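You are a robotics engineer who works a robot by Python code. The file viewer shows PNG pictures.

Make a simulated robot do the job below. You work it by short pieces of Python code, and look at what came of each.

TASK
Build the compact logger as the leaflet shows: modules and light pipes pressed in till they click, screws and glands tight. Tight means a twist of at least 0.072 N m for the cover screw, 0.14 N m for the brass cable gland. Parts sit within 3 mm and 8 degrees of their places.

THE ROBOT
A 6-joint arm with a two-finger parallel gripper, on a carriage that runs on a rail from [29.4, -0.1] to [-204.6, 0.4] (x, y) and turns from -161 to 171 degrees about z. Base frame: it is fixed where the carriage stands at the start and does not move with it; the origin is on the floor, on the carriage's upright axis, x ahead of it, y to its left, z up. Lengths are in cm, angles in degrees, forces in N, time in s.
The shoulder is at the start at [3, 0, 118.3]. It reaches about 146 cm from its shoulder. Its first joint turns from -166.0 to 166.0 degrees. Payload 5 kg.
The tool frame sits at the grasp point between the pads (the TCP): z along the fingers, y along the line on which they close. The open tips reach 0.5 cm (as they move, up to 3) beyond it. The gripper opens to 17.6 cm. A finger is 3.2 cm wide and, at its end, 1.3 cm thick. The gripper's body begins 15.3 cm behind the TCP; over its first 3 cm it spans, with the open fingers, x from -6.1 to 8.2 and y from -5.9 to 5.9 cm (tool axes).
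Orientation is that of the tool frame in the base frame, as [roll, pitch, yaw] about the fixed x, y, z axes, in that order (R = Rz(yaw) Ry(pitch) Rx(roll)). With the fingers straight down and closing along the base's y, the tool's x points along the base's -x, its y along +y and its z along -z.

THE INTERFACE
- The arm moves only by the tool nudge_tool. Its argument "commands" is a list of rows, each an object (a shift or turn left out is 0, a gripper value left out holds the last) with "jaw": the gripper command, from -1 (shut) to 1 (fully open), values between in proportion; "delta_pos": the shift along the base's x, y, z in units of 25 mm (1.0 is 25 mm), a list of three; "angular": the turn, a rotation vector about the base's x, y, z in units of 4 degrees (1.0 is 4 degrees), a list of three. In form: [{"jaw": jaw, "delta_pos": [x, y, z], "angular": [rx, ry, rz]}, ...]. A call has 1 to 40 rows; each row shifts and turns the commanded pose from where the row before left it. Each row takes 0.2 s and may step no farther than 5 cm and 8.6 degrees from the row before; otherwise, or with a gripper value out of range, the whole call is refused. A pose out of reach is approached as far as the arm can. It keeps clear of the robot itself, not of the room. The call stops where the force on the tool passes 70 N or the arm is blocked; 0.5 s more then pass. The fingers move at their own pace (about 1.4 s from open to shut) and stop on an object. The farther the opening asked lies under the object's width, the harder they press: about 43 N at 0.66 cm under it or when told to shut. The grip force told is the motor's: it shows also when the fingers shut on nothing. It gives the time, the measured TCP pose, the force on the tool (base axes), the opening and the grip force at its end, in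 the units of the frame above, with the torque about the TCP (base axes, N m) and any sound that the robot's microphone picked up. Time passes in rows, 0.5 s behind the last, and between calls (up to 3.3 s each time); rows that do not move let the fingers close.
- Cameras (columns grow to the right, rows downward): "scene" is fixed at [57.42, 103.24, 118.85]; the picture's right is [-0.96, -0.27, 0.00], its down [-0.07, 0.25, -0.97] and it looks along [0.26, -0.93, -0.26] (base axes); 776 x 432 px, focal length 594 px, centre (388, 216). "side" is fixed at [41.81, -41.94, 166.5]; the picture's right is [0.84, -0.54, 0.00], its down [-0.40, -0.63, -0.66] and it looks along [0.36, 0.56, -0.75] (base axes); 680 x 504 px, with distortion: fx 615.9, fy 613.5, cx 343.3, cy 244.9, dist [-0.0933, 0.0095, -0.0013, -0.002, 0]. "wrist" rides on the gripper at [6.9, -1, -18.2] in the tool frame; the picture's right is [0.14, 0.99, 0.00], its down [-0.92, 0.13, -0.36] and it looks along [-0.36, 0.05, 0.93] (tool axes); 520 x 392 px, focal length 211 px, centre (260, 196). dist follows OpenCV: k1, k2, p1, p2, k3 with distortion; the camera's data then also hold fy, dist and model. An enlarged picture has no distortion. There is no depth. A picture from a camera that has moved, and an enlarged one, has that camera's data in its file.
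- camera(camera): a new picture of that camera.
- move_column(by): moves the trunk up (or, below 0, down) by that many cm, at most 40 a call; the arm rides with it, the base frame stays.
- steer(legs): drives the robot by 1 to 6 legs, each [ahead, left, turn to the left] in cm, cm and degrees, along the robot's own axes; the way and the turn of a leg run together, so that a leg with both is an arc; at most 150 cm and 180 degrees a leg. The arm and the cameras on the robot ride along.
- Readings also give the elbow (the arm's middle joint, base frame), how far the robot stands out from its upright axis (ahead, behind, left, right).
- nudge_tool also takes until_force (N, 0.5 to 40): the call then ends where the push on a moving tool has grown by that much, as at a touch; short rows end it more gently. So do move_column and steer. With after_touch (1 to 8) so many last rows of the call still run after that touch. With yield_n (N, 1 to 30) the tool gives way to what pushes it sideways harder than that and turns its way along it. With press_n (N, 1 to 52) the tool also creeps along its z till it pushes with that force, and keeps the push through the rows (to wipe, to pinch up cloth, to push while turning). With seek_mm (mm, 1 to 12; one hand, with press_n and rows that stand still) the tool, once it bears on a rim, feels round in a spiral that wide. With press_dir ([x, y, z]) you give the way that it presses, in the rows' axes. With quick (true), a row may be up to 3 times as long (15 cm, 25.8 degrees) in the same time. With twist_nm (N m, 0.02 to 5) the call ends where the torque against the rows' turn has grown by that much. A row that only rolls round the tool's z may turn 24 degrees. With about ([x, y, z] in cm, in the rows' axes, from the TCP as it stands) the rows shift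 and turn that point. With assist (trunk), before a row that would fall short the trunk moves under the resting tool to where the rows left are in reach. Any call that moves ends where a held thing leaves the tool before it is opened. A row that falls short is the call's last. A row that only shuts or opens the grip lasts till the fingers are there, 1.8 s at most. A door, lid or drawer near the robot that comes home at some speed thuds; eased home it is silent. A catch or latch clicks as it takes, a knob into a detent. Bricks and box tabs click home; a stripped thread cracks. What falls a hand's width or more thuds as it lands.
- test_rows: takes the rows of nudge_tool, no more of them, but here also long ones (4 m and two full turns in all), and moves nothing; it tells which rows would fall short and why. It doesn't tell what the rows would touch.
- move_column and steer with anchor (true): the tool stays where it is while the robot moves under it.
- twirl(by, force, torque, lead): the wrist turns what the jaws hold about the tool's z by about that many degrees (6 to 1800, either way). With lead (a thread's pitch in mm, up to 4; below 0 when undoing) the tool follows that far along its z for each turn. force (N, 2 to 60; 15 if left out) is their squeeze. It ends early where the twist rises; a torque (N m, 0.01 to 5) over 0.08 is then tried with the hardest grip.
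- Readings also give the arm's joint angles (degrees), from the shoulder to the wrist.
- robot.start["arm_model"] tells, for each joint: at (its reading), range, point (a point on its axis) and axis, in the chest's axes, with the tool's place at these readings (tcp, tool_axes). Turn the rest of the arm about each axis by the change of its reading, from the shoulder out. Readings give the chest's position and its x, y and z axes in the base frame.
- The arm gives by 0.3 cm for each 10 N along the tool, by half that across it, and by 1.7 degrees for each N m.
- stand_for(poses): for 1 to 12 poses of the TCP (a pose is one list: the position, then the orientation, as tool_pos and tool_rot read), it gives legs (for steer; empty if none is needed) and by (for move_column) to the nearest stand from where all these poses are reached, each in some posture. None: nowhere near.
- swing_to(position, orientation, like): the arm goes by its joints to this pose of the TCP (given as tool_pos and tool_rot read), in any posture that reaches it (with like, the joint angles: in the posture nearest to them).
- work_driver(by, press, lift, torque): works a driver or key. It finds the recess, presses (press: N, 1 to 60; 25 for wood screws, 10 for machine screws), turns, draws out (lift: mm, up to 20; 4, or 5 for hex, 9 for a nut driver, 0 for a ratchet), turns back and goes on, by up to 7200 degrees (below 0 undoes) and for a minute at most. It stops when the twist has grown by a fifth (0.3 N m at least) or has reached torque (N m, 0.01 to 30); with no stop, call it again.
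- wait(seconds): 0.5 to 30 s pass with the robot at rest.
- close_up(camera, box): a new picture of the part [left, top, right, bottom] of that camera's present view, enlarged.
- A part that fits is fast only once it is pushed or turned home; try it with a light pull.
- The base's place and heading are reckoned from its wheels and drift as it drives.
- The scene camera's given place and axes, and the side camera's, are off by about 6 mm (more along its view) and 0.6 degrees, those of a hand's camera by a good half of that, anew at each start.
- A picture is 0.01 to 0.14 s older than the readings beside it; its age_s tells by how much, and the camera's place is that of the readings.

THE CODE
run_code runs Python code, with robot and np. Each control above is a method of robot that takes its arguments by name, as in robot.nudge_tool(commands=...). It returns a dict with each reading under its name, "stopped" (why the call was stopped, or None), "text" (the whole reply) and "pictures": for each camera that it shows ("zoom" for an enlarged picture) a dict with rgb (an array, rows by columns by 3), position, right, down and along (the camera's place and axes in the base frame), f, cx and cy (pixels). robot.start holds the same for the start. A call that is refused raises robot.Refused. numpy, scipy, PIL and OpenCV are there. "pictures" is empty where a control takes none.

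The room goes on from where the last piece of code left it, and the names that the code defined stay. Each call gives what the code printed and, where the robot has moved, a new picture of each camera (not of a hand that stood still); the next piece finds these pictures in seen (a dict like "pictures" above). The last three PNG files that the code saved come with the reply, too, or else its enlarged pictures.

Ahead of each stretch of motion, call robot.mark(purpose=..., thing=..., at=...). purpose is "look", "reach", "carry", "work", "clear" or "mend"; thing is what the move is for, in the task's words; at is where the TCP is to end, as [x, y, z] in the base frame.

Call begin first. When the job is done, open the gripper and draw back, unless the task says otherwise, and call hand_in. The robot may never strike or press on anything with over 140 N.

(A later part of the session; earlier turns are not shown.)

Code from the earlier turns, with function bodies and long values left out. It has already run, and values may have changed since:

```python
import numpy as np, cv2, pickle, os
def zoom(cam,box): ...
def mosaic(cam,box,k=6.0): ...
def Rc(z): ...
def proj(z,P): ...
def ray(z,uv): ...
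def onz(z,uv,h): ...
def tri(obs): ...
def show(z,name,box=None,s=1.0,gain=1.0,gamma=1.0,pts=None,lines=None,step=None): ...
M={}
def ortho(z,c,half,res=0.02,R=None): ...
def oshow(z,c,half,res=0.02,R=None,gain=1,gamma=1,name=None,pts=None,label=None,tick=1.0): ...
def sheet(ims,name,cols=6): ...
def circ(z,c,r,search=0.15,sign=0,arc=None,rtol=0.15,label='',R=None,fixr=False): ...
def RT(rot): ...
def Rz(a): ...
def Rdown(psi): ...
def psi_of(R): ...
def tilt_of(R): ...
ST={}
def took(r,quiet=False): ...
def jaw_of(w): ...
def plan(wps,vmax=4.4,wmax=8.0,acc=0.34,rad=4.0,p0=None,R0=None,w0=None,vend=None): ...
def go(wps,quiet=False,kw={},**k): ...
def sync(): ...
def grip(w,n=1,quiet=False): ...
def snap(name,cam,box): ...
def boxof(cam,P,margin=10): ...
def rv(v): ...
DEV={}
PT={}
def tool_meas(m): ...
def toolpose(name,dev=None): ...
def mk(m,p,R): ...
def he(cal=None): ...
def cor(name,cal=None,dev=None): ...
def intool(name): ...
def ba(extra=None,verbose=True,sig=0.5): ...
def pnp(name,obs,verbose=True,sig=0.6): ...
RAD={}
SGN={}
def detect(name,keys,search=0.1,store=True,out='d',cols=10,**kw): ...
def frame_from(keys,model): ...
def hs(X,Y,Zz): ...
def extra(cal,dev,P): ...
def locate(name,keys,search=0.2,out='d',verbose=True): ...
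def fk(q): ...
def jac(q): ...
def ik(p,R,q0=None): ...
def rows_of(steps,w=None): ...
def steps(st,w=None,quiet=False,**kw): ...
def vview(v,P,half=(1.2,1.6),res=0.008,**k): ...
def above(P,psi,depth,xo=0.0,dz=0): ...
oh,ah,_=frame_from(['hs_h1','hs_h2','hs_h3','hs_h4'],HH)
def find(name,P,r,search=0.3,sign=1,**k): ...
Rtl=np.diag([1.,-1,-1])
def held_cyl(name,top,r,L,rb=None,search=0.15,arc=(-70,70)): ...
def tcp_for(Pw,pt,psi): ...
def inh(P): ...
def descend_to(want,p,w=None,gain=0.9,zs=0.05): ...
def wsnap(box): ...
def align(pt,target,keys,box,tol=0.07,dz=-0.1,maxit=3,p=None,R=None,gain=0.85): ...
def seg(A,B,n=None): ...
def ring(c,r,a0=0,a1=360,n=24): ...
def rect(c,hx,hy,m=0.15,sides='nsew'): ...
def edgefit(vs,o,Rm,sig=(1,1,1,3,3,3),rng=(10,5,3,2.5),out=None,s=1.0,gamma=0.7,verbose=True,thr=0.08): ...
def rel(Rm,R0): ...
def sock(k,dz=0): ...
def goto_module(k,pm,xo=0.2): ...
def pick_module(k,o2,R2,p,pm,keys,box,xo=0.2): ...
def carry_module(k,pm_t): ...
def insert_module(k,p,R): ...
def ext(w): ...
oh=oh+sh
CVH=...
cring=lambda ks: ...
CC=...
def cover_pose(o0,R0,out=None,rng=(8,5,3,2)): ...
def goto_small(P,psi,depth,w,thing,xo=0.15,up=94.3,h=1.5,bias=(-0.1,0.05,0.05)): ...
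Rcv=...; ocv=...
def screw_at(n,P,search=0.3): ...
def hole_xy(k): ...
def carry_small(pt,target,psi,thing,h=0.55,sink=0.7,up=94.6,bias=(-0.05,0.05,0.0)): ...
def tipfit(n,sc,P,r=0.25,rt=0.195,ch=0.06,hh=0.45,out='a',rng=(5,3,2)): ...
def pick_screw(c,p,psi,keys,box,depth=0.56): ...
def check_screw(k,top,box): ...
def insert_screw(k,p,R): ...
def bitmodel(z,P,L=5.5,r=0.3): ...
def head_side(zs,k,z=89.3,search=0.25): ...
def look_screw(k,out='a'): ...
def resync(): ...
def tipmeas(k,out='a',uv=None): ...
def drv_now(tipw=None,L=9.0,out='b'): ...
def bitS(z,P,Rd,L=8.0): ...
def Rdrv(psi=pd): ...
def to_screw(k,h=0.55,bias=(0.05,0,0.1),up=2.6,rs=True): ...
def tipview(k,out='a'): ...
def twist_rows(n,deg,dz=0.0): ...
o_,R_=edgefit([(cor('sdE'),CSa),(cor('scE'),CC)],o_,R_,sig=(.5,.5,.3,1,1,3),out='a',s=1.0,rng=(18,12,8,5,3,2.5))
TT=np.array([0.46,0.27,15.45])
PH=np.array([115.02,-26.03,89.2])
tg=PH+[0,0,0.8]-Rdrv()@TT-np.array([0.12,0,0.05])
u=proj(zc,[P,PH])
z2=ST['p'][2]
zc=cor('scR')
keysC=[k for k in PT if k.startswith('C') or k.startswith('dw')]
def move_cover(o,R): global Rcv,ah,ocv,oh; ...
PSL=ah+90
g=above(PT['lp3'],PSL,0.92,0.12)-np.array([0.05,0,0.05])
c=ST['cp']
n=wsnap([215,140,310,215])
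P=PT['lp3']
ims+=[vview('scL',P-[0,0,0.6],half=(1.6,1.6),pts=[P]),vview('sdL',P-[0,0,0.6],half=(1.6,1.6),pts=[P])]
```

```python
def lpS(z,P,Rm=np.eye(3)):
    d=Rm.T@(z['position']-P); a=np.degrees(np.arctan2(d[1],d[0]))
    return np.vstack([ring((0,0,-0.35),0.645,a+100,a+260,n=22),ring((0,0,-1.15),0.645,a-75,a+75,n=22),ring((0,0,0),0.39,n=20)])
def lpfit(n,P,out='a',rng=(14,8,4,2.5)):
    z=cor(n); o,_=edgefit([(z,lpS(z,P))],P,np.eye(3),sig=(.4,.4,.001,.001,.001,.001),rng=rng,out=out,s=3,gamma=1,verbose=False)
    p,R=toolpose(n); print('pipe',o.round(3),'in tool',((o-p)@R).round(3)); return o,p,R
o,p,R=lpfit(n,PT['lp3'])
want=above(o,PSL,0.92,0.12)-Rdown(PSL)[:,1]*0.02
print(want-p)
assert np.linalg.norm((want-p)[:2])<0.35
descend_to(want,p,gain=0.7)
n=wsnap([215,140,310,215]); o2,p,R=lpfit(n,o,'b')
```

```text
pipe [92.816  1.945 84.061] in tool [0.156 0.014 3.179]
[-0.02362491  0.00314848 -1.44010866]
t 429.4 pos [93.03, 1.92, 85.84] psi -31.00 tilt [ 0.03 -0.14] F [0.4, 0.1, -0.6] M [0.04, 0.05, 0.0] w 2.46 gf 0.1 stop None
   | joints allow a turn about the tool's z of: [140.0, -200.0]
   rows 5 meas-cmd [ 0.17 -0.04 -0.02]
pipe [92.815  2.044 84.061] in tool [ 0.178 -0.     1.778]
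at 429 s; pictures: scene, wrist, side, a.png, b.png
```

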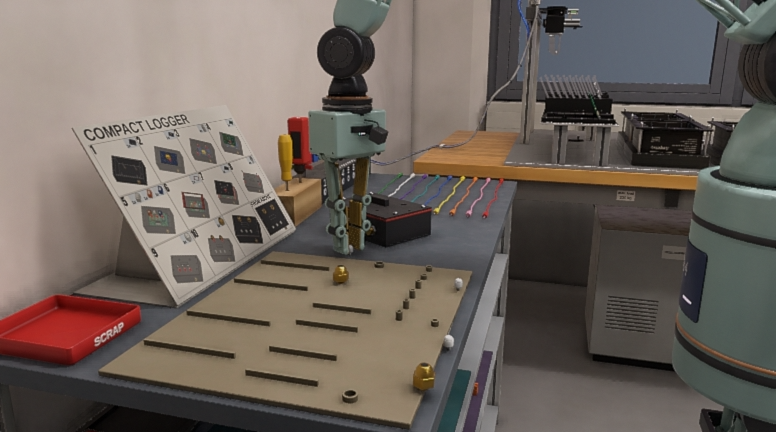

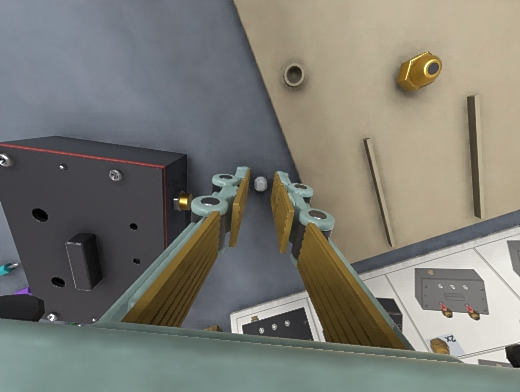

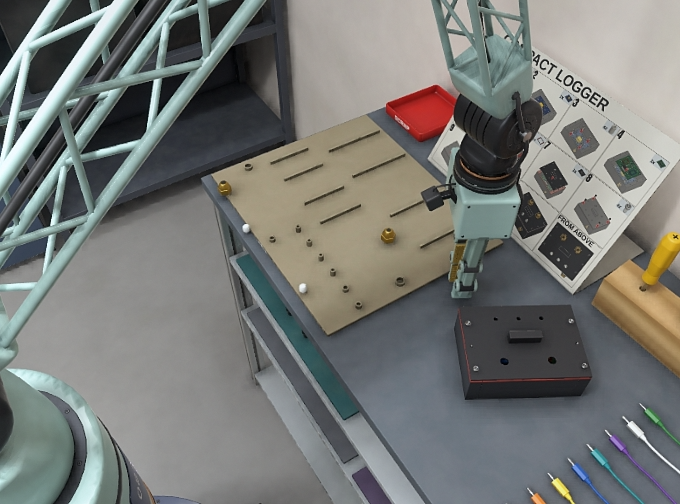

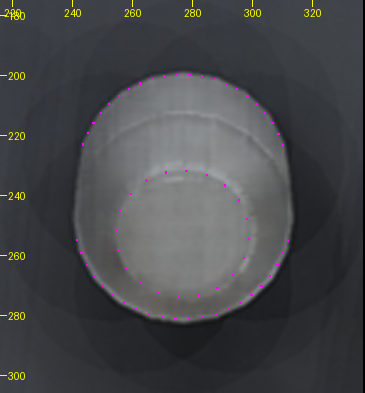

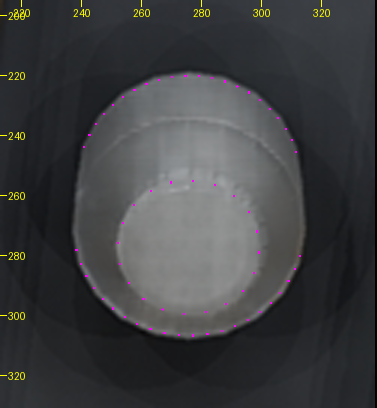

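```python
def lp_in_tool(n,top,out='a'):
    z=intool(n); o,_=edgefit([(z,lpS(z,np.array(top),Rtl))],top,Rtl,sig=(.3,.3,.001,.001,.001,.001),rng=(8,4,2.5),out=out,s=3,gamma=1,verbose=False)
    return o
grip(0.7)
ztop=((o2-p)@R)[2]
n=wsnap([235,160,290,205]); top=lp_in_tool(n,[0.17,0.02,ztop],'a'); print('top in tool',top)
ptL=top+[0,0,1.87]
carry_small(ptL,PT['Cl1'],PSL,'light pipe',h=0.55,sink=0.7,up=93.6)
KL=['Cl2','Cl3','Cg1','Cg2','dw1','dw2']
def wbox(keys,m=10):
    z=dict(intool(n)); 
    P=np.array([PT[k] for k in keys]); q=(P-ST['p'])@ST['R']; hp,hR=he(); c=(q-hp)@hR; uv=c[:,:2]/c[:,2:]*211.2+[260,196]
    return [max(0,min(uv[:,0].min(),245)-m),max(0,min(uv[:,1].min(),170)-m),min(520,max(uv[:,0].max(),275)+m),min(392,max(uv[:,1].max(),195)+m)]
box=wbox(KL); print(box)
n=wsnap(box); p,R=locate(n,KL,search=0.25,out='b')
top2=lp_in_tool(n,top,None); print(top2,'stem tip - hole',(p+R@(top2+[0,0,1.87])-PT['Cl1']).round(3))
P=PT['Cl1']; snap('scL','scene',boxof('scene',[P+[0,0,3],P-[0,0,1]],10))
vview('scL',P+[0,0,0.8],half=(1.6,1.6),pts=[P,p+R@(top2+[0,0,1.87])]).save('c.png')
```

```text
t 430.5 pos [92.89, 2.14, 85.99] psi -31.00 tilt [ 0.03 -0.14] F [-0.3, 0.4, 0.0] M [0.0, -0.02, 0.01] w 1.28 gf 25.5 stop None
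   | mean force: [-0.2, -0.02, 0.47] | joints allow a turn about the tool's z of: [140.0, -200.0]
top in tool [0.13835246 0.02719694 1.77842714]
t 433.1 pos [97.06, -12.4, 92.66] psi -31.00 tilt [ 0.03 -0.14] F [0.0, 0.0, -0.2] M [-0.04, -0.02, 0.02] w 1.28 gf 25.4 stop None
   | joints allow a turn about the tool's z of: [150.0, -190.0]
   rows 10 meas-cmd [0.15 0.13 0.01]
[np.float64(180.14817743968243), np.float64(34.36049653044137), 285, np.float64(219.93990823727006)]
pnp w156 [ 0.155 -0.02   0.058 -0.011 -0.04  -0.004] {'Cl2': np.float64(2.2), 'Cl3': np.float64(1.3), 'Cg1': np.float64(0.6), 'Cg2': np.float64(4.1), 'dw1': np.float64(0.8), 'dw2': np.float64(0.7)}
  tool [ 97.184 -12.463  92.723] psi -31.06 tilt [ 0.17 -0.2 ] est-cmd [0.269 0.068 0.072]
[0.13948839 0.03079014 1.77842438] stem tip - hole [0.33  0.008 0.622]
at 433 s; pictures: scene, wrist, side, a.png, b.png, c.png
```

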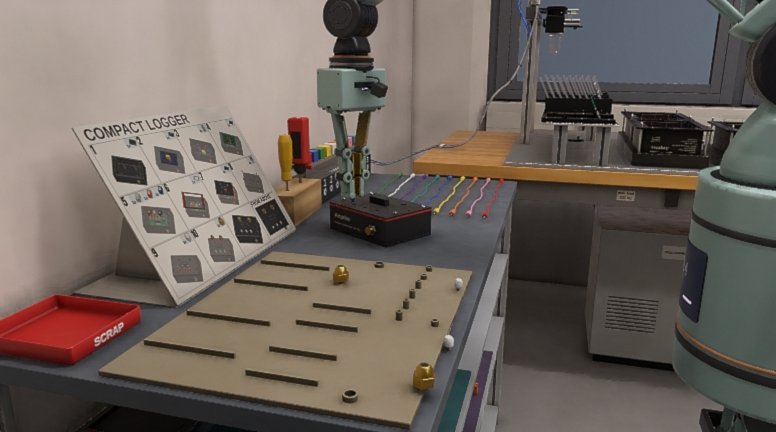

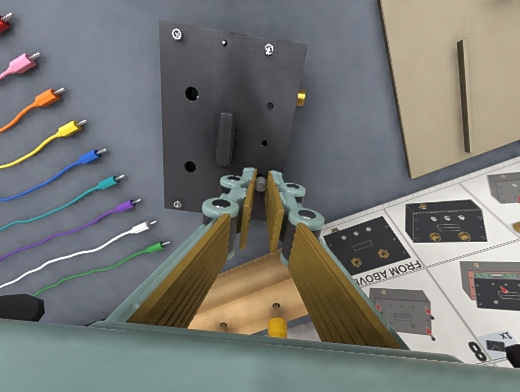

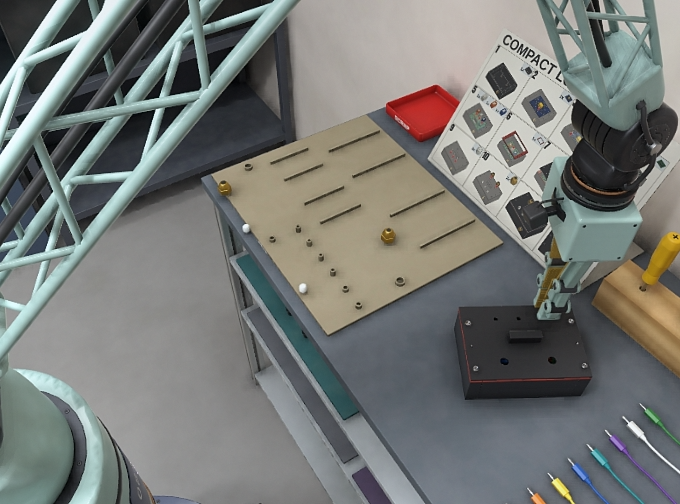

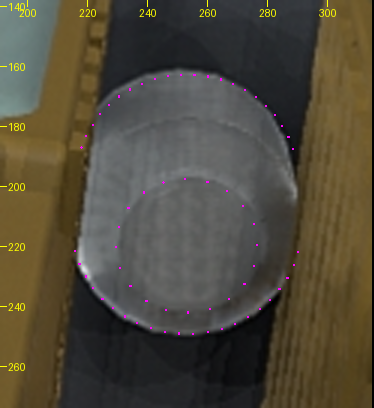

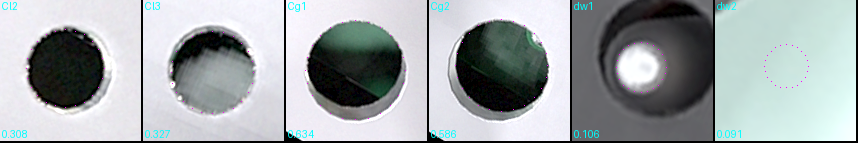

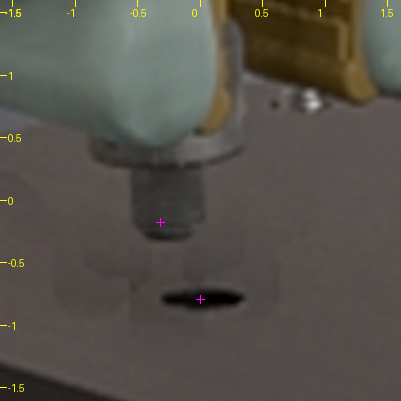

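```python
print(CC[:,:3].min(0),CC[:,:3].max(0))
XA,XB,YY=CC[:,0].min(),CC[:,0].max(),CC[:,1].max()
def coverS(z,holes,o,Rm):
    cam=Rm.T@(z['position']-o); S=[]
    for k in holes:
        x,y,r=CVH[k][:3]; a=np.degrees(np.arctan2(cam[1]-y,cam[0]-x))
        S.append(ring((x,y,0),r,a-85,a+85,n=24))
    S+= [seg((XB,-YY+.4,0),(XB,YY-.4,0),n=50),seg((XA,-YY+.4,0),(XA,YY-.4,0),n=50),seg((XA+.4,YY,0),(XB-.4,YY,0),n=36),seg((XA+.4,-YY,0),(XB-.4,-YY,0),n=36)]
    return np.vstack(S)
def visible(n,Pw,w):
    """drop samples hidden by the fingers or outside the picture"""
    p,R=toolpose(n); hp,hR=he(); q=(Pw-p)@R; ok=np.ones(len(q),bool)
    for t in np.linspace(0,1,120):
        s=q+(hp-q)*t; ay=np.abs(s[:,1])
        ok&=~((np.abs(s[:,0]-0.1)<2.3)&(s[:,2]<2.9)&(ay<w/2+np.where(s[:,2]>-0.2,2.1,3.3+np.maximum(0,-s[:,2]-6)*0.25)))
    z=cor(n); uv=proj(z,Pw); H,W=z['rgb'].shape[:2]
    return ok&(uv[:,0]>25)&(uv[:,0]<W-25)&(uv[:,1]>25)&(uv[:,1]<H-25)
def cover_w(n,holes,out='a',s=0.8):
    DEV.pop(n,None); z=cor(n); S=coverS(z,holes,ocv,Rcv); S=S[visible(n,ocv+S[:,:3]@Rcv.T,M[n]['w'])]
    o,Rm=edgefit([(z,S)],ocv,Rcv,sig=(.3,.3,.06,.1,.1,.3),rng=(14,8,4,2.5),out=out,s=s,gamma=0.7)
    p,R=toolpose(n)
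    # tool pose that goes with the stored cover pose
    dR=Rcv@Rm.T; return ocv+dR@(p-o),dR@R
WB=[145,10,320,225]
n=wsnap(WB); p,R=cover_w(n,['l2','l3','g1','g2'])
e=p+R@(top2+[0,0,1.9])-PT['Cl1']; zc=cor('scL'); dd=PT['Cl1']-zc['position']; dd[2]=0; dd/=np.linalg.norm(dd); print('tip-hole',e.round(3),'scene-right part',e@np.cross(dd,[0,0,1]))
print(PT['Cl1']-(ocv+Rcv@[CVH['l1'][0],CVH['l1'][1],0]))
```

```text
[-7.3 -9.   0. ] [5.7 9.  0. ]
edgefit dx [ 0.069 -0.149 -0.049 -0.049 -0.038  0.001] [(208, 0.26)]
tip-hole [0.335 0.011 0.589] scene-right part -0.32003244691701943
[ 0.00000089  0.00000558 -0.00865911]
at 433 s; pictures: a.png
```

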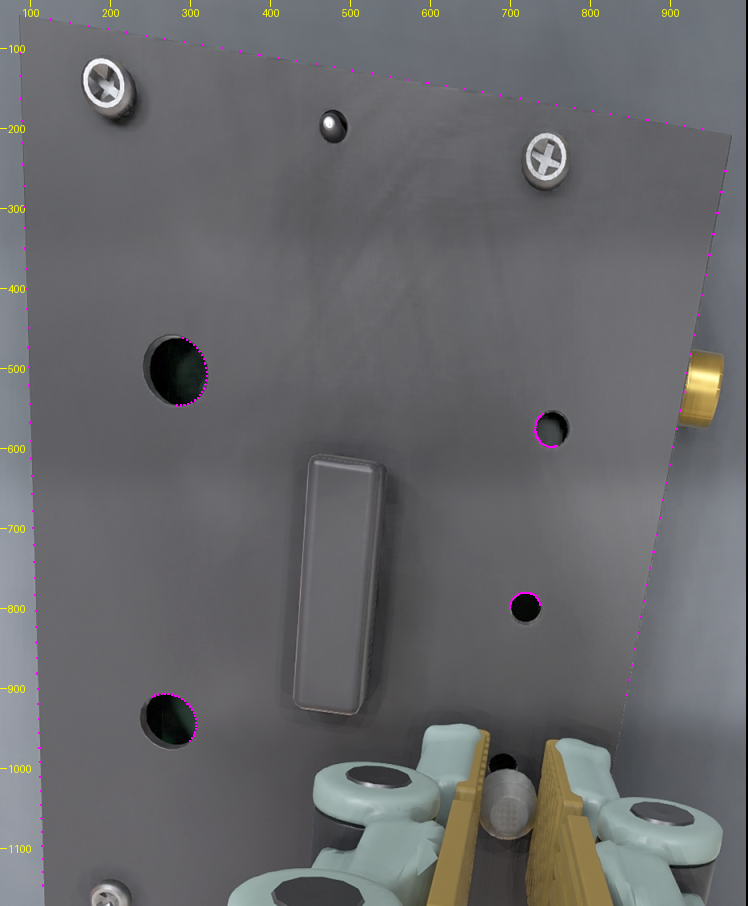

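```python
def lp_check(k,holes,top,out='a'):
    n=wsnap(WB); p,R=cover_w(n,holes,out=None); top=lp_in_tool(n,top,None)
    P=PT['C'+k]; tip=p+R@(top+[0,0,1.9]); e=tip-P
    snap('scL','scene',boxof('scene',[P+[0,0,3],P-[0,0,1]],10)); zc=cor('scL'); dd=P-zc['position']; dd[2]=0; dd/=np.linalg.norm(dd)
    print('tip-hole',e.round(3),'scene-right part %.3f'%(e@np.cross(dd,[0,0,1])),'top in tool',top.round(3))
    z=cor(n); u=proj(z,P); S=ring(P,0.335,n=24)[:,:3]
    sheet([vview('scL',P+[0,0,0.4],half=(1.2,1.2),res=0.005,pts=[P,tip]),show(z,None,[u[0]-60,u[1]-45,u[0]+60,u[1]+75],s=4,gamma=0.7,pts=proj(z,S[::3]))],out,2)
    return e,top,p,R
d=-np.array([0.29,0.01,0])
robot.mark(purpose='carry',thing='light pipe',at=(ST['p']+d-[0,0,1.2]).round(1).tolist())
steps([d*0.45+[0,0,-0.1],d*0.3+[0,0,-0.1]])
e,top,p,R=lp_check('l1',['l1','l2','l3','g1','g2'][1:],top2)
```

```text
t 433.8 pos [96.96, -12.69, 92.57] psi -31.00 tilt [ 0.03 -0.14] F [-0.1, -0.2, 0.1] M [-0.03, -0.07, -0.02] w 1.28 gf 25.7 stop None
   | joints allow a turn about the tool's z of: [150.0, -190.0]
   meas-cmd [ 0.26 -0.15  0.12]
edgefit dx [ 0.112 -0.012 -0.048 -0.036 -0.031  0.021] [(209, 0.25)]
tip-hole [ 0.102 -0.077  0.457] scene-right part -0.071 top in tool [0.14  0.034 1.778]
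at 434 s; pictures: scene, wrist, side, a.png
```

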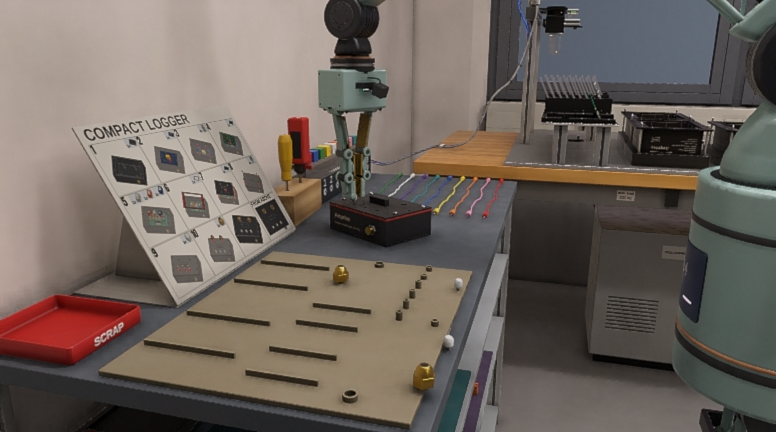

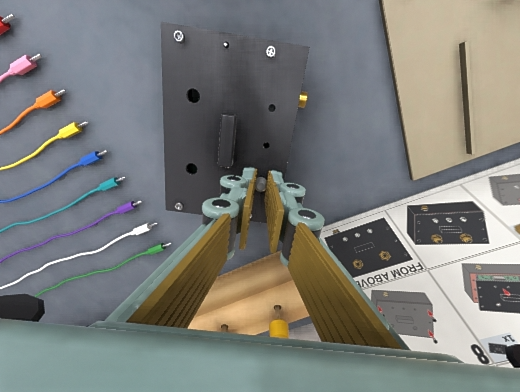

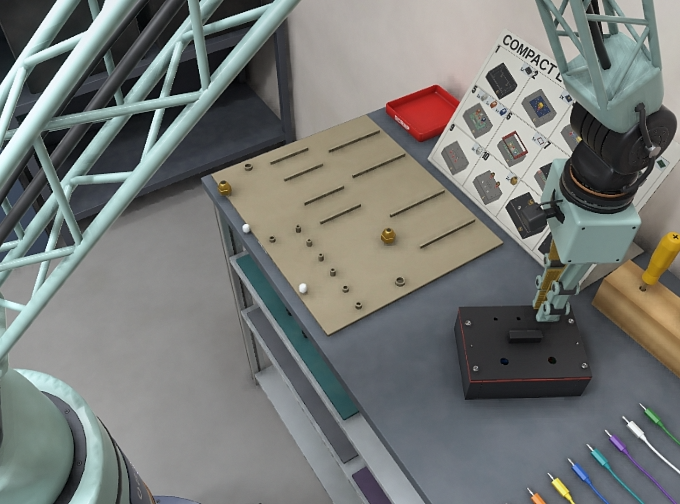

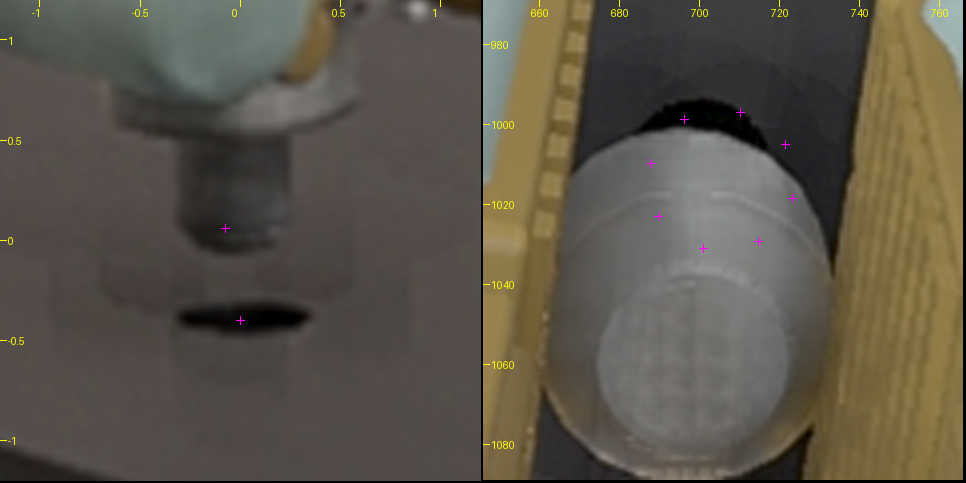

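```python
z0=ST['p'][2]; h0=e[2]
robot.mark(purpose='work',thing='light pipe',at=(ST['p']-[0,0,1.15]).round(1).tolist())
d=-np.array([0.075,-0.075,0])
steps([d*0.5+[0,0,-0.12],d*0.3+[0,0,-0.12]]+[[0,0,-0.13]]*9,until_force=5)
print('stem depth',z0-ST['p'][2]-h0)
e,top,p,R=lp_check('l1',['l2','l3','g1','g2'],top)
```

```text
t 436.3 pos [96.85, -12.55, 91.68] psi -31.00 tilt [0.19 0.12] F [-1.0, 2.9, -1.1] M [0.1, -0.04, -0.01] w 1.28 gf 25.3 stop stopped in row 10: the force on the tool changed by as much as was asked; the commanded pose now lies on the row's line, as far along as the tool got
   | joints allow a turn about the tool's z of: [150.0, -190.0] | heard: snap | stopped in row 10: the force on the tool changed by as much as was asked; the commanded pose now lies on the row's line, as far along as the tool got
   meas-cmd [ 0.21 -0.07  0.64]
stem depth 0.43286708494761683
edgefit dx [ 0.088 -0.021  0.016 -0.03  -0.018 -0.004] [(208, 0.25)]
tip-hole [-0.003  0.052 -0.525] scene-right part -0.014 top in tool [0.144 0.031 1.778]
at 436 s; pictures: scene, wrist, side, a.png
```

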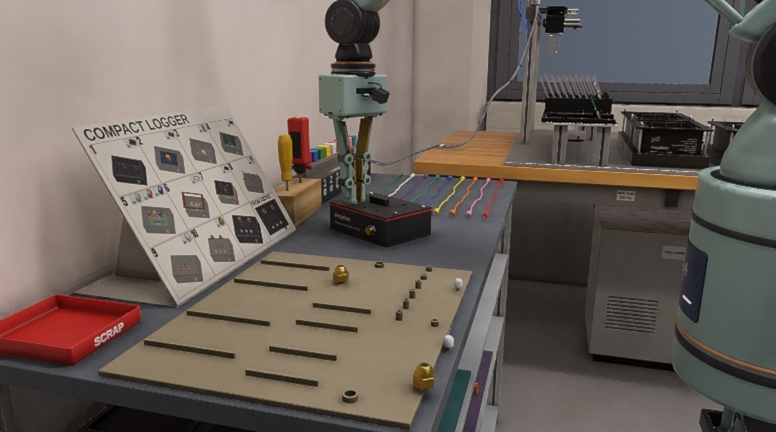

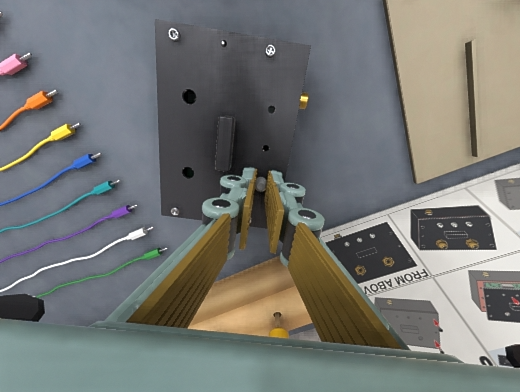

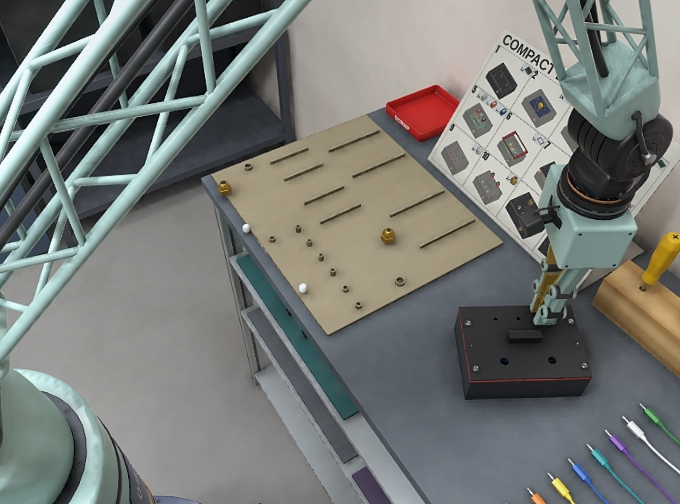

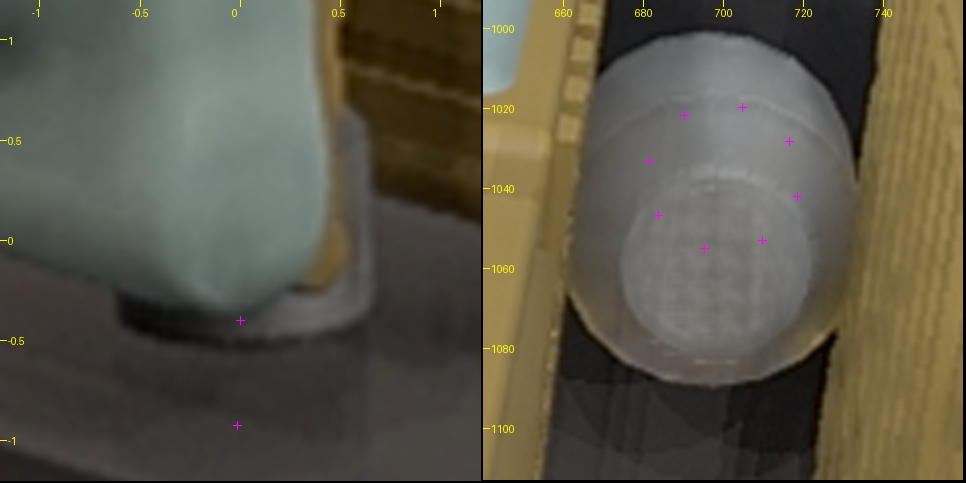

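```python
def press_pull(thing,push=8,pull=3.0):
    robot.mark(purpose='work',thing=thing,at=ST['p'].round(1).tolist())
    za=ST['p'][2]
    r=steps([[0,0,-0.1]]*5,until_force=push); zb=ST['p'][2]; F=r['ft_force'][2]
    up=0.03*(max(F,0)+pull)+0.03
    r=steps([[0,0,up/3]]*3+[[0,0,0]]*3); zc_=ST['p'][2]
    print('pressed %.2f at %.1f N; pull rose %.2f of %.2f'%(za-zb,F,zc_-zb,up))
press_pull('light pipe')
e,top,p,R=lp_check('l1',['l2','l3','g1','g2'],top)
```

```text
t 437.6 pos [96.83, -12.56, 91.67] psi -31.00 tilt [ 0.22 -0.02] F [-0.1, 0.6, 0.9] M [0.04, -0.11, -0.02] w 1.28 gf 25.8 stop stopped in row 4: the force on the tool changed by as much as was asked; the commanded pose now lies on the row's line, as far along as the tool got
   | joints allow a turn about the tool's z of: [150.0, -190.0] | stopped in row 4: the force on the tool changed by as much as was asked; the commanded pose now lies on the row's line, as far along as the tool got
   meas-cmd [ 0.19 -0.08  0.49]
t 438.9 pos [96.84, -12.56, 91.67] psi -30.90 tilt [0.15 0.26] F [-1.2, 3.2, -2.3] M [0.1, -0.06, 0.04] w 1.28 gf 25.5 stop None
   | mean force: [-0.65, 3.05, -2.64] | joints allow a turn about the tool's z of: [150.0, -190.0]
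   meas-cmd [ 0.2  -0.08 -0.15]
pressed 0.01 at 0.9 N; pull rose 0.00 of 0.15
edgefit dx [ 0.069 -0.03  -0.    -0.041 -0.004  0.037] [(209, 0.27)]
tip-hole [-0.011  0.036 -0.525] scene-right part -0.001 top in tool [0.14  0.03  1.778]
at 439 s; pictures: scene, wrist, side, a.png
```

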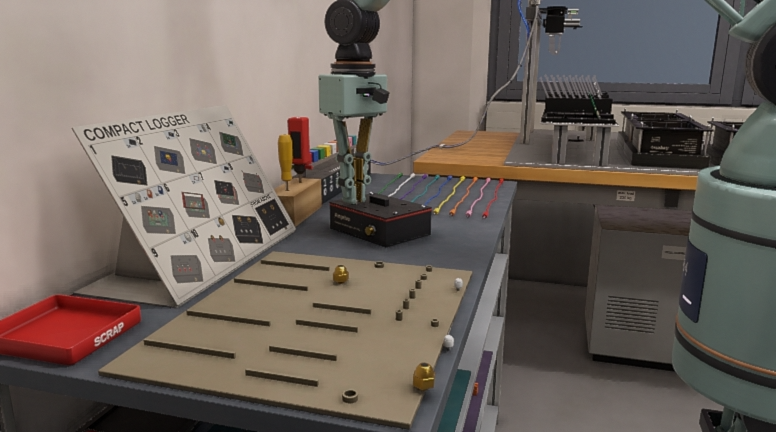

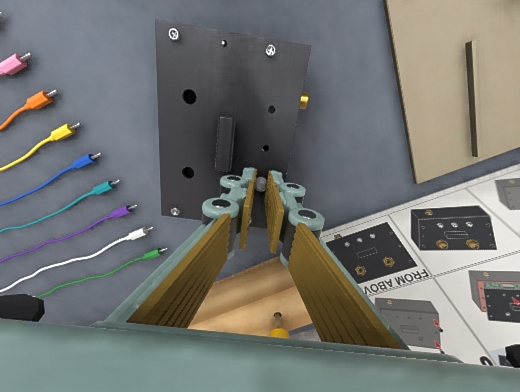

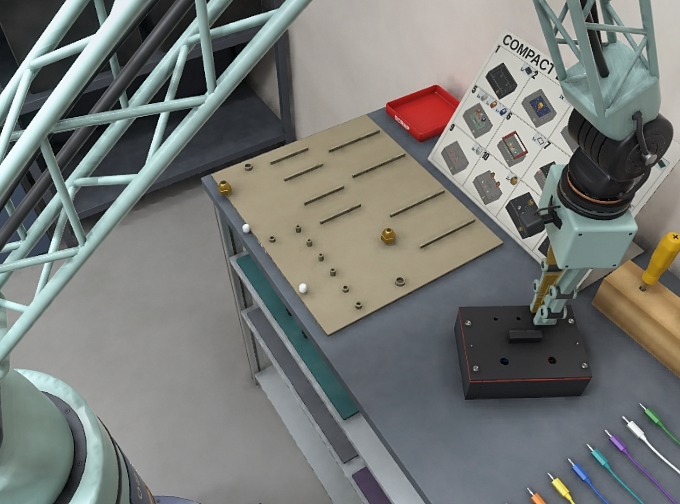

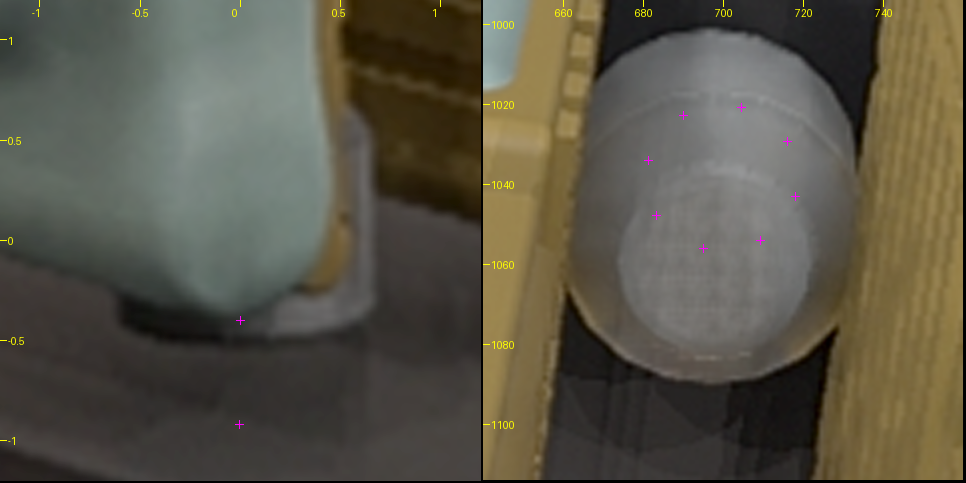

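```python
robot.mark(purpose='clear',thing='light pipe',at=(ST['p']+[0,0,3]).round(1).tolist())
grip(2.4)
goto_small(PT['lp2'],PSL,0.92,2.5,'light pipe',xo=0.12,up=95.5,bias=(0.05,-0.05,0.05))
n=wsnap([215,140,310,215]); o,p,R=lpfit(n,PT['lp2'])
P=PT['Cl1']; snap('scL','scene',boxof('scene',[P+[0,0,3],P-[0,0,1]],10))
vview('scL',P+[0,0,0.4],half=(1.2,1.2),res=0.005,pts=[P]).save('b.png')
```

```text
t 439.7 pos [96.9, -12.65, 91.63] psi -30.90 tilt [0.15 0.26] F [0.0, -0.3, -0.3] M [-0.02, 0.01, 0.01] w 2.32 gf 0.0 stop None
   | mean force: [-0.31, 1.28, -1.15] | joints allow a turn about the tool's z of: [150.0, -190.0]
t 442.9 pos [70.14, 15.29, 87.87] psi -31.20 tilt [ 0.09 -0.05] F [-0.4, 1.1, 0.3] M [0.01, 0.0, 0.0] w 2.45 gf 0.0 stop None
   | joints allow a turn about the tool's z of: [130.0, -230.0]
   rows 14 meas-cmd [ 0.23 -0.17 -0.18]
pipe [69.888 15.51  84.861] in tool [0.358 0.103 3.035]
at 443 s; pictures: scene, wrist, side, a.png, b.png
```

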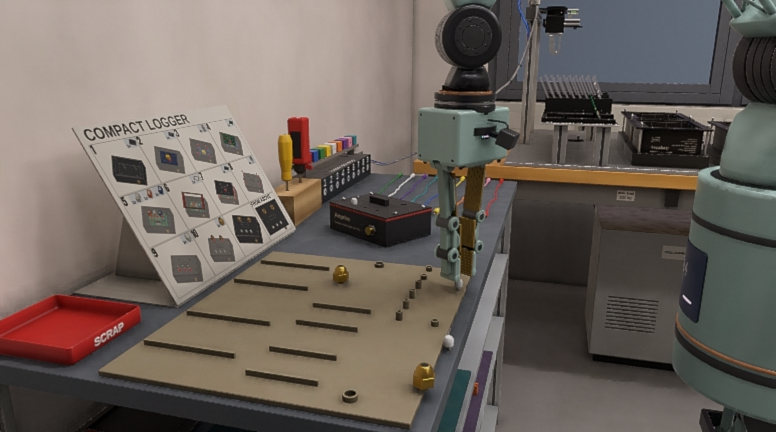

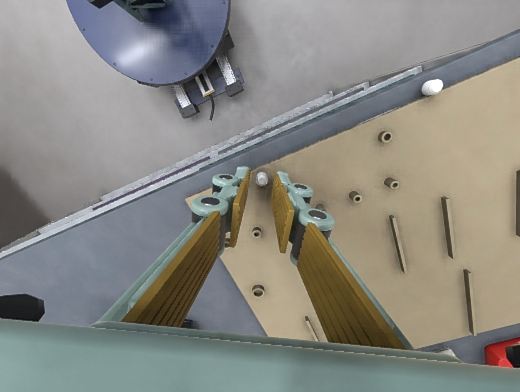

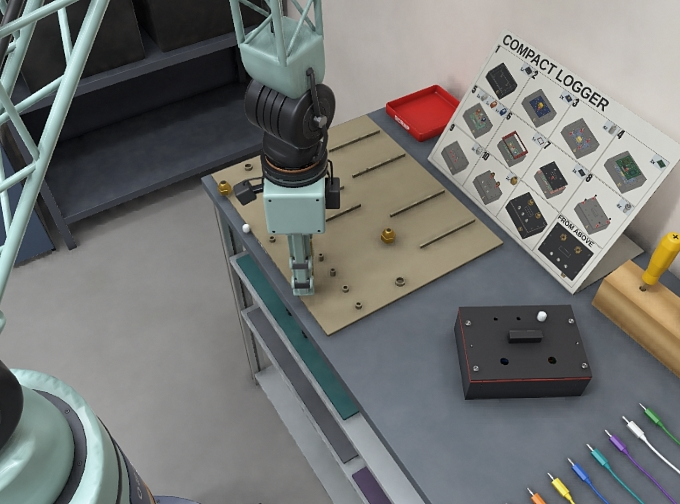

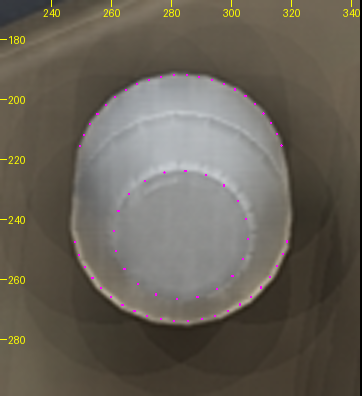

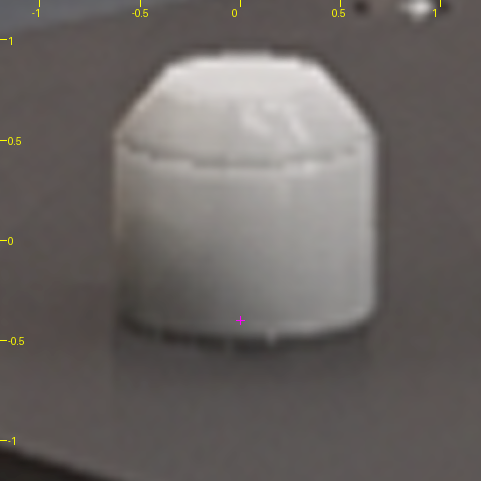

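```python
want=above(o,PSL,0.92,0.12)-Rdown(PSL)[:,1]*0.02
print(want-p)
assert np.linalg.norm((want-p)[:2])<0.35
descend_to(want,p,gain=0.7,zs=0.0)
n=wsnap([215,140,310,215]); o2,p,R=lpfit(n,o,'b')
```

```text
[-0.15205478  0.1907618  -1.29552763]
t 444.1 pos [69.94, 15.61, 86.62] psi -31.10 tilt [ 0.09 -0.05] F [0.2, -0.2, -0.7] M [-0.04, 0.09, 0.0] w 2.45 gf 0.2 stop None
   | joints allow a turn about the tool's z of: [140.0, -240.0]
   rows 5 meas-cmd [ 0.13  0.01 -0.14]
pipe [69.867 15.563 84.861] in tool [ 0.039 -0.123  1.815]
at 444 s; pictures: scene, wrist, side, b.png
```

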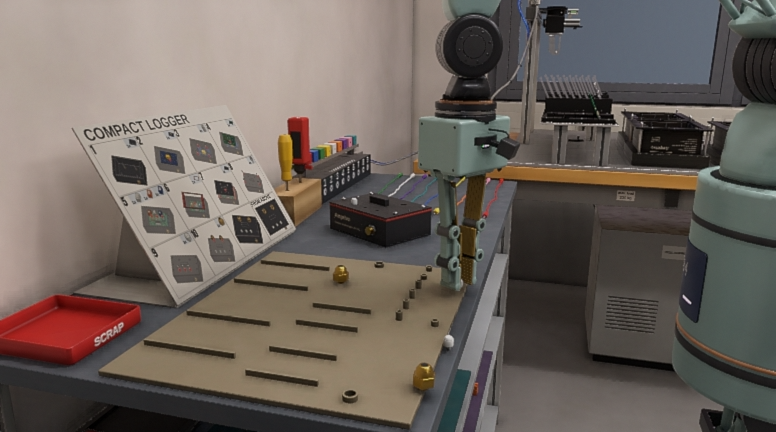

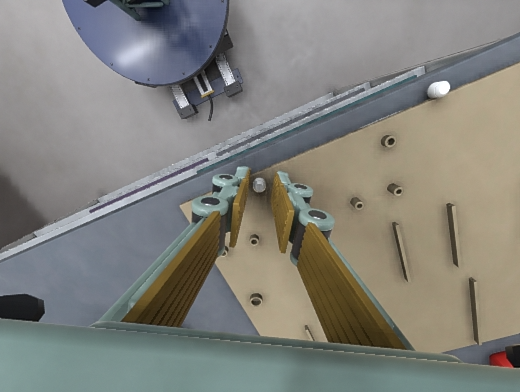

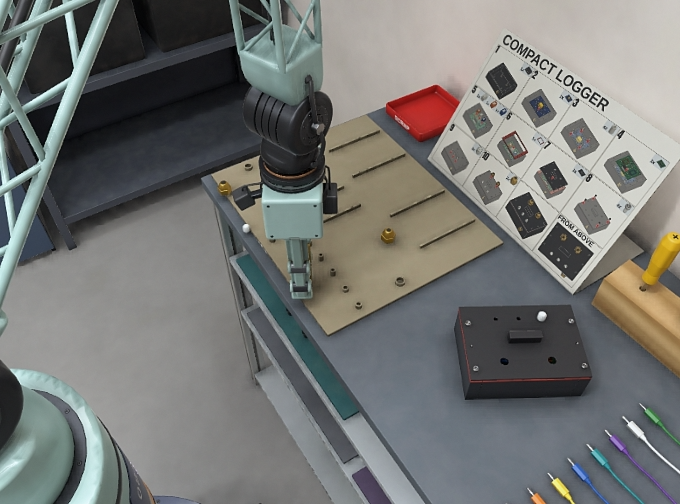

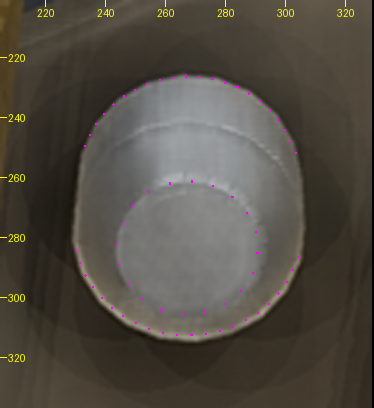

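```python
def grip_lp(o2,p,R):
    q=(o2-p)@R; dy=q[1]-0.025
    if abs(dy)>0.07:
        steps([R[:,1]*dy*0.7,[0,0,0]],w=1.9,quiet=True)
    grip(0.7)
    n=wsnap([235,160,290,205]); top=lp_in_tool(n,[q[0],0.025,q[2]],'b'); print('top in tool',top)
    return top
top=grip_lp(o2,p,R)
carry_small(top+[0,0,1.87],PT['Cl2'],PSL,'light pipe',h=0.55,sink=0.6,up=94.2,bias=(0.22,0.03,0.05))
e,top,p,R=lp_check('l2',['l3','g1','g2'],top)
```

```text
t 445.8 pos [70.05, 15.51, 86.74] psi -31.20 tilt [0.14 0.03] F [-0.4, 0.4, 0.3] M [0.02, 0.0, -0.02] w 1.27 gf 25.7 stop None
   | mean force: [0.14, -0.14, -0.08] | joints allow a turn about the tool's z of: [140.0, -240.0]
top in tool [0.14613099 0.02392511 1.81538577]
t 449.2 pos [93.63, -10.61, 92.77] psi -31.10 tilt [ 0.09 -0.05] F [0.1, 0.0, 0.6] M [-0.02, -0.03, 0.04] w 1.27 gf 25.4 stop None
   | joints allow a turn about the tool's z of: [150.0, -190.0]
   rows 15 meas-cmd [0.05 0.03 0.13]
edgefit dx [-0.01  -0.02  -0.005 -0.009 -0.009  0.027] [(139, 0.25)]
tip-hole [-0.047  0.026  0.493] scene-right part 0.037 top in tool [0.128 0.036 1.815]
at 449 s; pictures: scene, wrist, side, b.png, a.png
```

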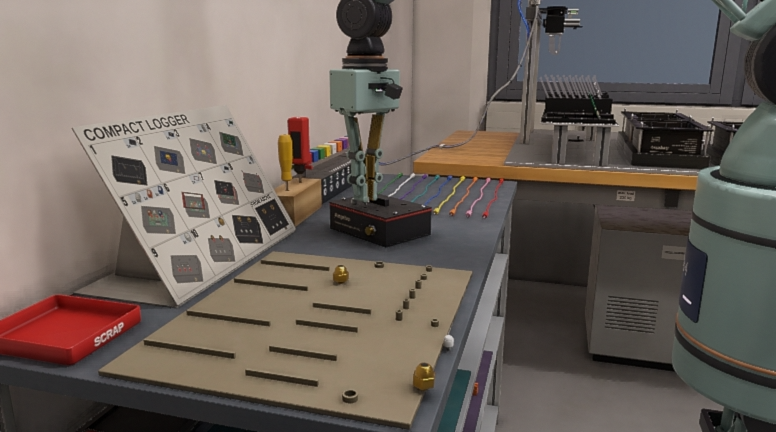

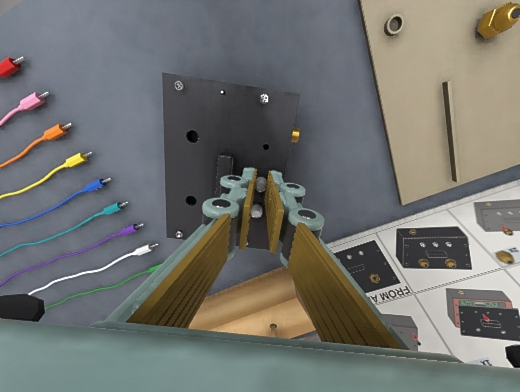

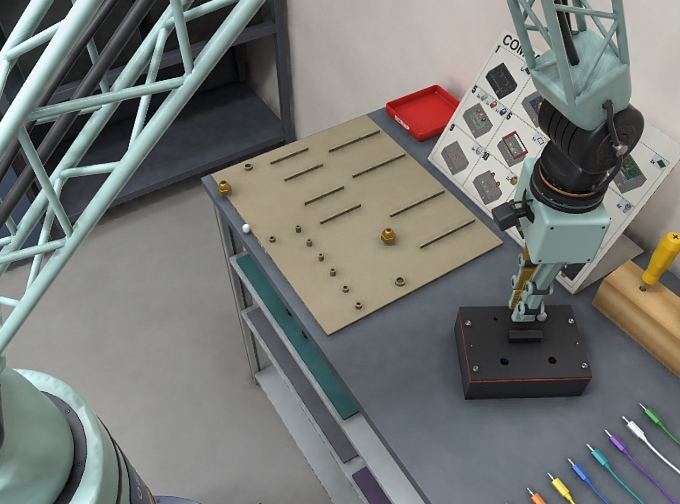

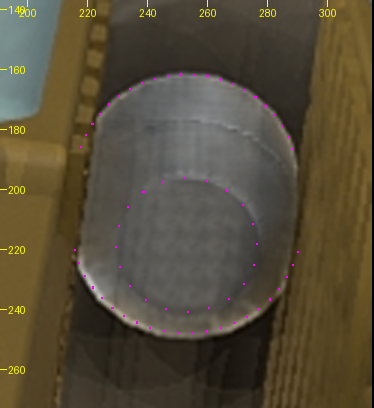

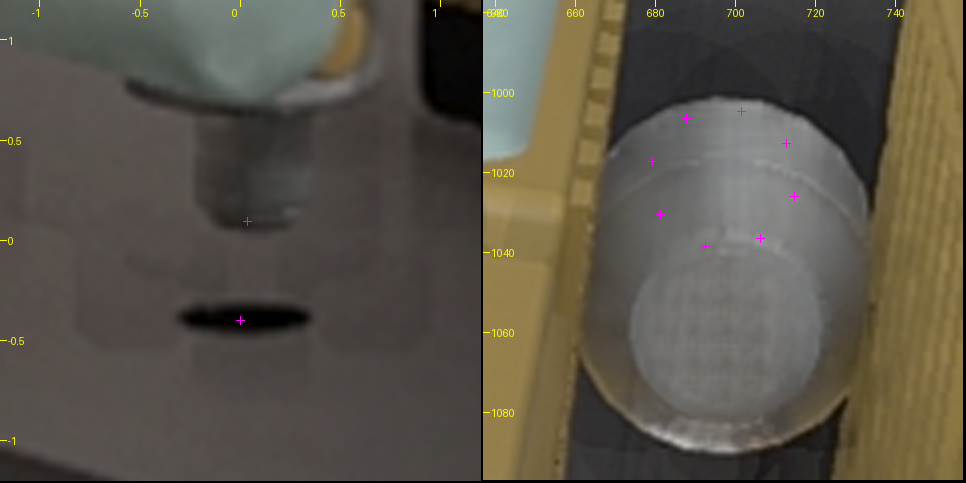

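```python
def lp_press(e,F=9):
    z0=ST['p'][2]; h0=e[2]
    robot.mark(purpose='work',thing='light pipe',at=(ST['p']-[0,0,h0+0.55]).round(1).tolist())
    d=-np.array([e[0],e[1],0])
    r=steps([d*0.4+[0,0,-0.15],d*0.2+[0,0,-0.15]]+[[0,0,-0.13]]*11,until_force=F)
    print('stem depth',z0-ST['p'][2]-h0)
    if 'snap' in r['text']:
        zb=ST['p'][2]; up=0.03*(max(r['ft_force'][2],0)+3)+0.06
        steps([[0,0,up/3]]*3+[[0,0,0]]*3); print('pull rose %.2f of %.2f'%(ST['p'][2]-zb,up))
lp_press(e)
e,top,p,R=lp_check('l2',['l3','g1','g2'],top)
```

```text
t 452.2 pos [93.72, -10.62, 91.39] psi -31.10 tilt [ 0.09 -0.05] F [0.5, -0.7, 0.1] M [0.03, 0.08, 0.0] w 1.27 gf 25.2 stop stopped in row 12: the force on the tool changed by as much as was asked; the commanded pose now lies on the row's line, as far along as the tool got
   | joints allow a turn about the tool's z of: [150.0, -190.0] | heard: snap | stopped in row 12: the force on the tool changed by as much as was asked; the commanded pose now lies on the row's line, as far along as the tool got
   meas-cmd [0.11 0.04 0.48]
stem depth 0.887023712725167
t 453.5 pos [93.72, -10.62, 91.39] psi -31.10 tilt [-0.05 -0.09] F [-2.0, -1.6, -2.9] M [-0.02, 0.05, -0.03] w 1.27 gf 26.3 stop None
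   | mean force: [-2.36, -1.42, -2.1] | joints allow a turn about the tool's z of: [150.0, -190.0]
   meas-cmd [ 0.11  0.04 -0.15]
pull rose 0.00 of 0.15
edgefit dx [ 0.034 -0.101 -0.102  0.022  0.012  0.064] [(138, 0.21)]
tip-hole [ 0.008  0.001 -0.694] scene-right part -0.008 top in tool [0.132 0.032 1.815]
at 454 s; pictures: scene, wrist, side, a.png
```

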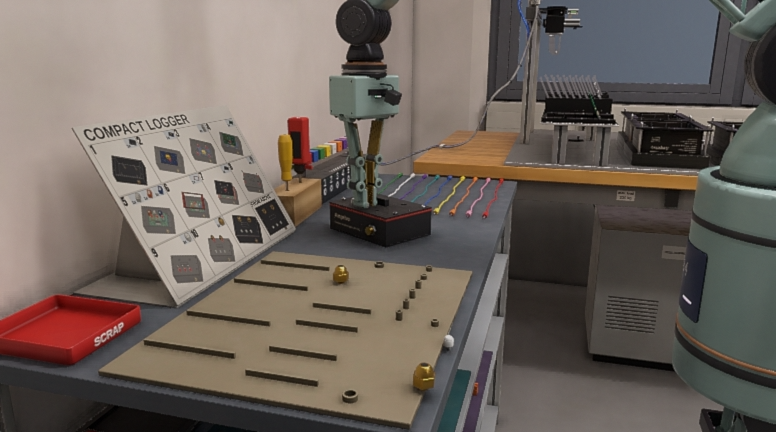

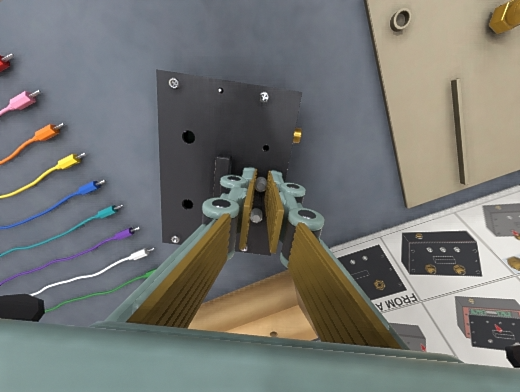

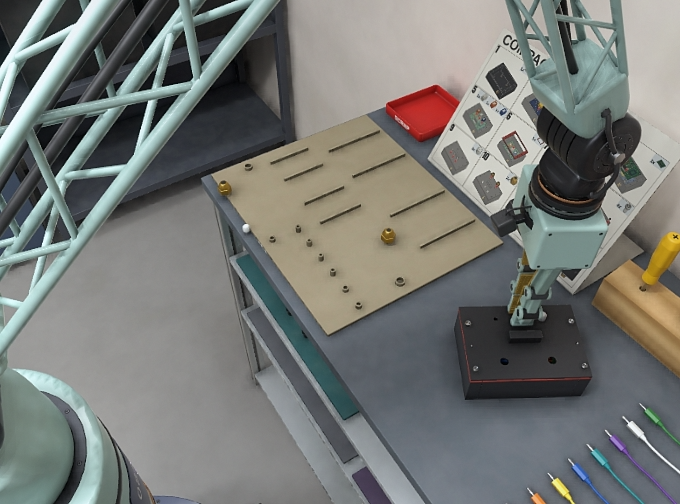

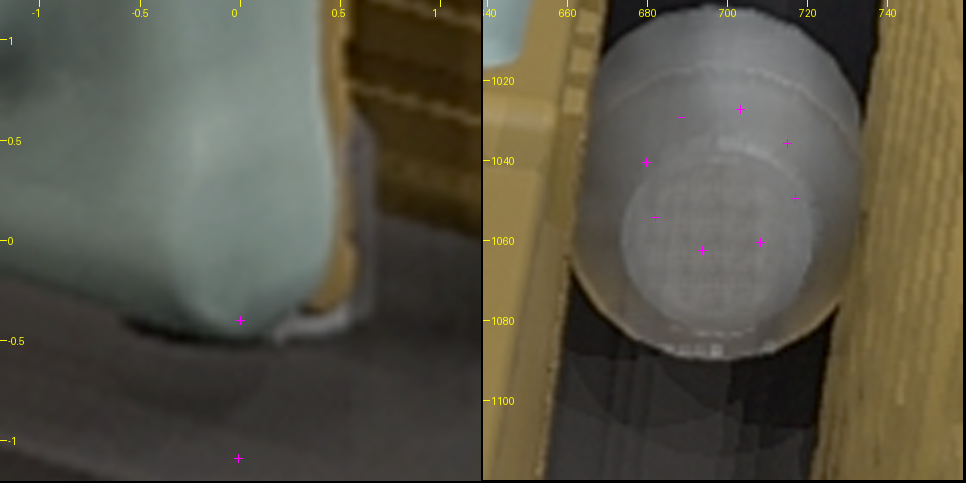

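```python
robot.mark(purpose='clear',thing='light pipe',at=(ST['p']+[0,0,3]).round(1).tolist())
grip(2.2)
goto_small(PT['lp1'],PSL,0.82,2.5,'light pipe',xo=0.12,up=95.5,bias=(0.15,-0.08,-0.05))
n=wsnap([215,140,310,215]); o,p,R=lpfit(n,PT['lp1'])
P=PT['lp1']; snap('scL','scene',boxof('scene',[P+[0,0,3],P-[0,0,2]],10))
tp=p+R@[0,0,2.66]
vview('scL',P,half=(3.0,2.4),res=0.01,pts=[P]).save('b.png'); print(tp-o)
```

```text
t 454.3 pos [93.94, -10.65, 91.52] psi -31.10 tilt [-0.14 -0.03] F [-0.3, -0.5, -0.1] M [-0.02, 0.0, 0.03] w 2.17 gf 0.1 stop None
   | mean force: [-1.46, -0.08, -1.22] | joints allow a turn about the tool's z of: [150.0, -190.0]
t 458.2 pos [68.3, 33.91, 87.46] psi -31.00 tilt [ 0.09 -0.05] F [0.2, 0.2, -0.3] M [0.02, -0.01, -0.01] w 2.49 gf 0.0 stop None
   | joints allow a turn about the tool's z of: [100.0, -240.0]
   rows 17 meas-cmd [0.13 0.01 0.04]
pipe [68.16  33.95  84.035] in tool [ 0.109 -0.095  3.521]
[0.1395469  0.0264099  0.86110424]
at 458 s; pictures: scene, wrist, side, a.png, b.png
```

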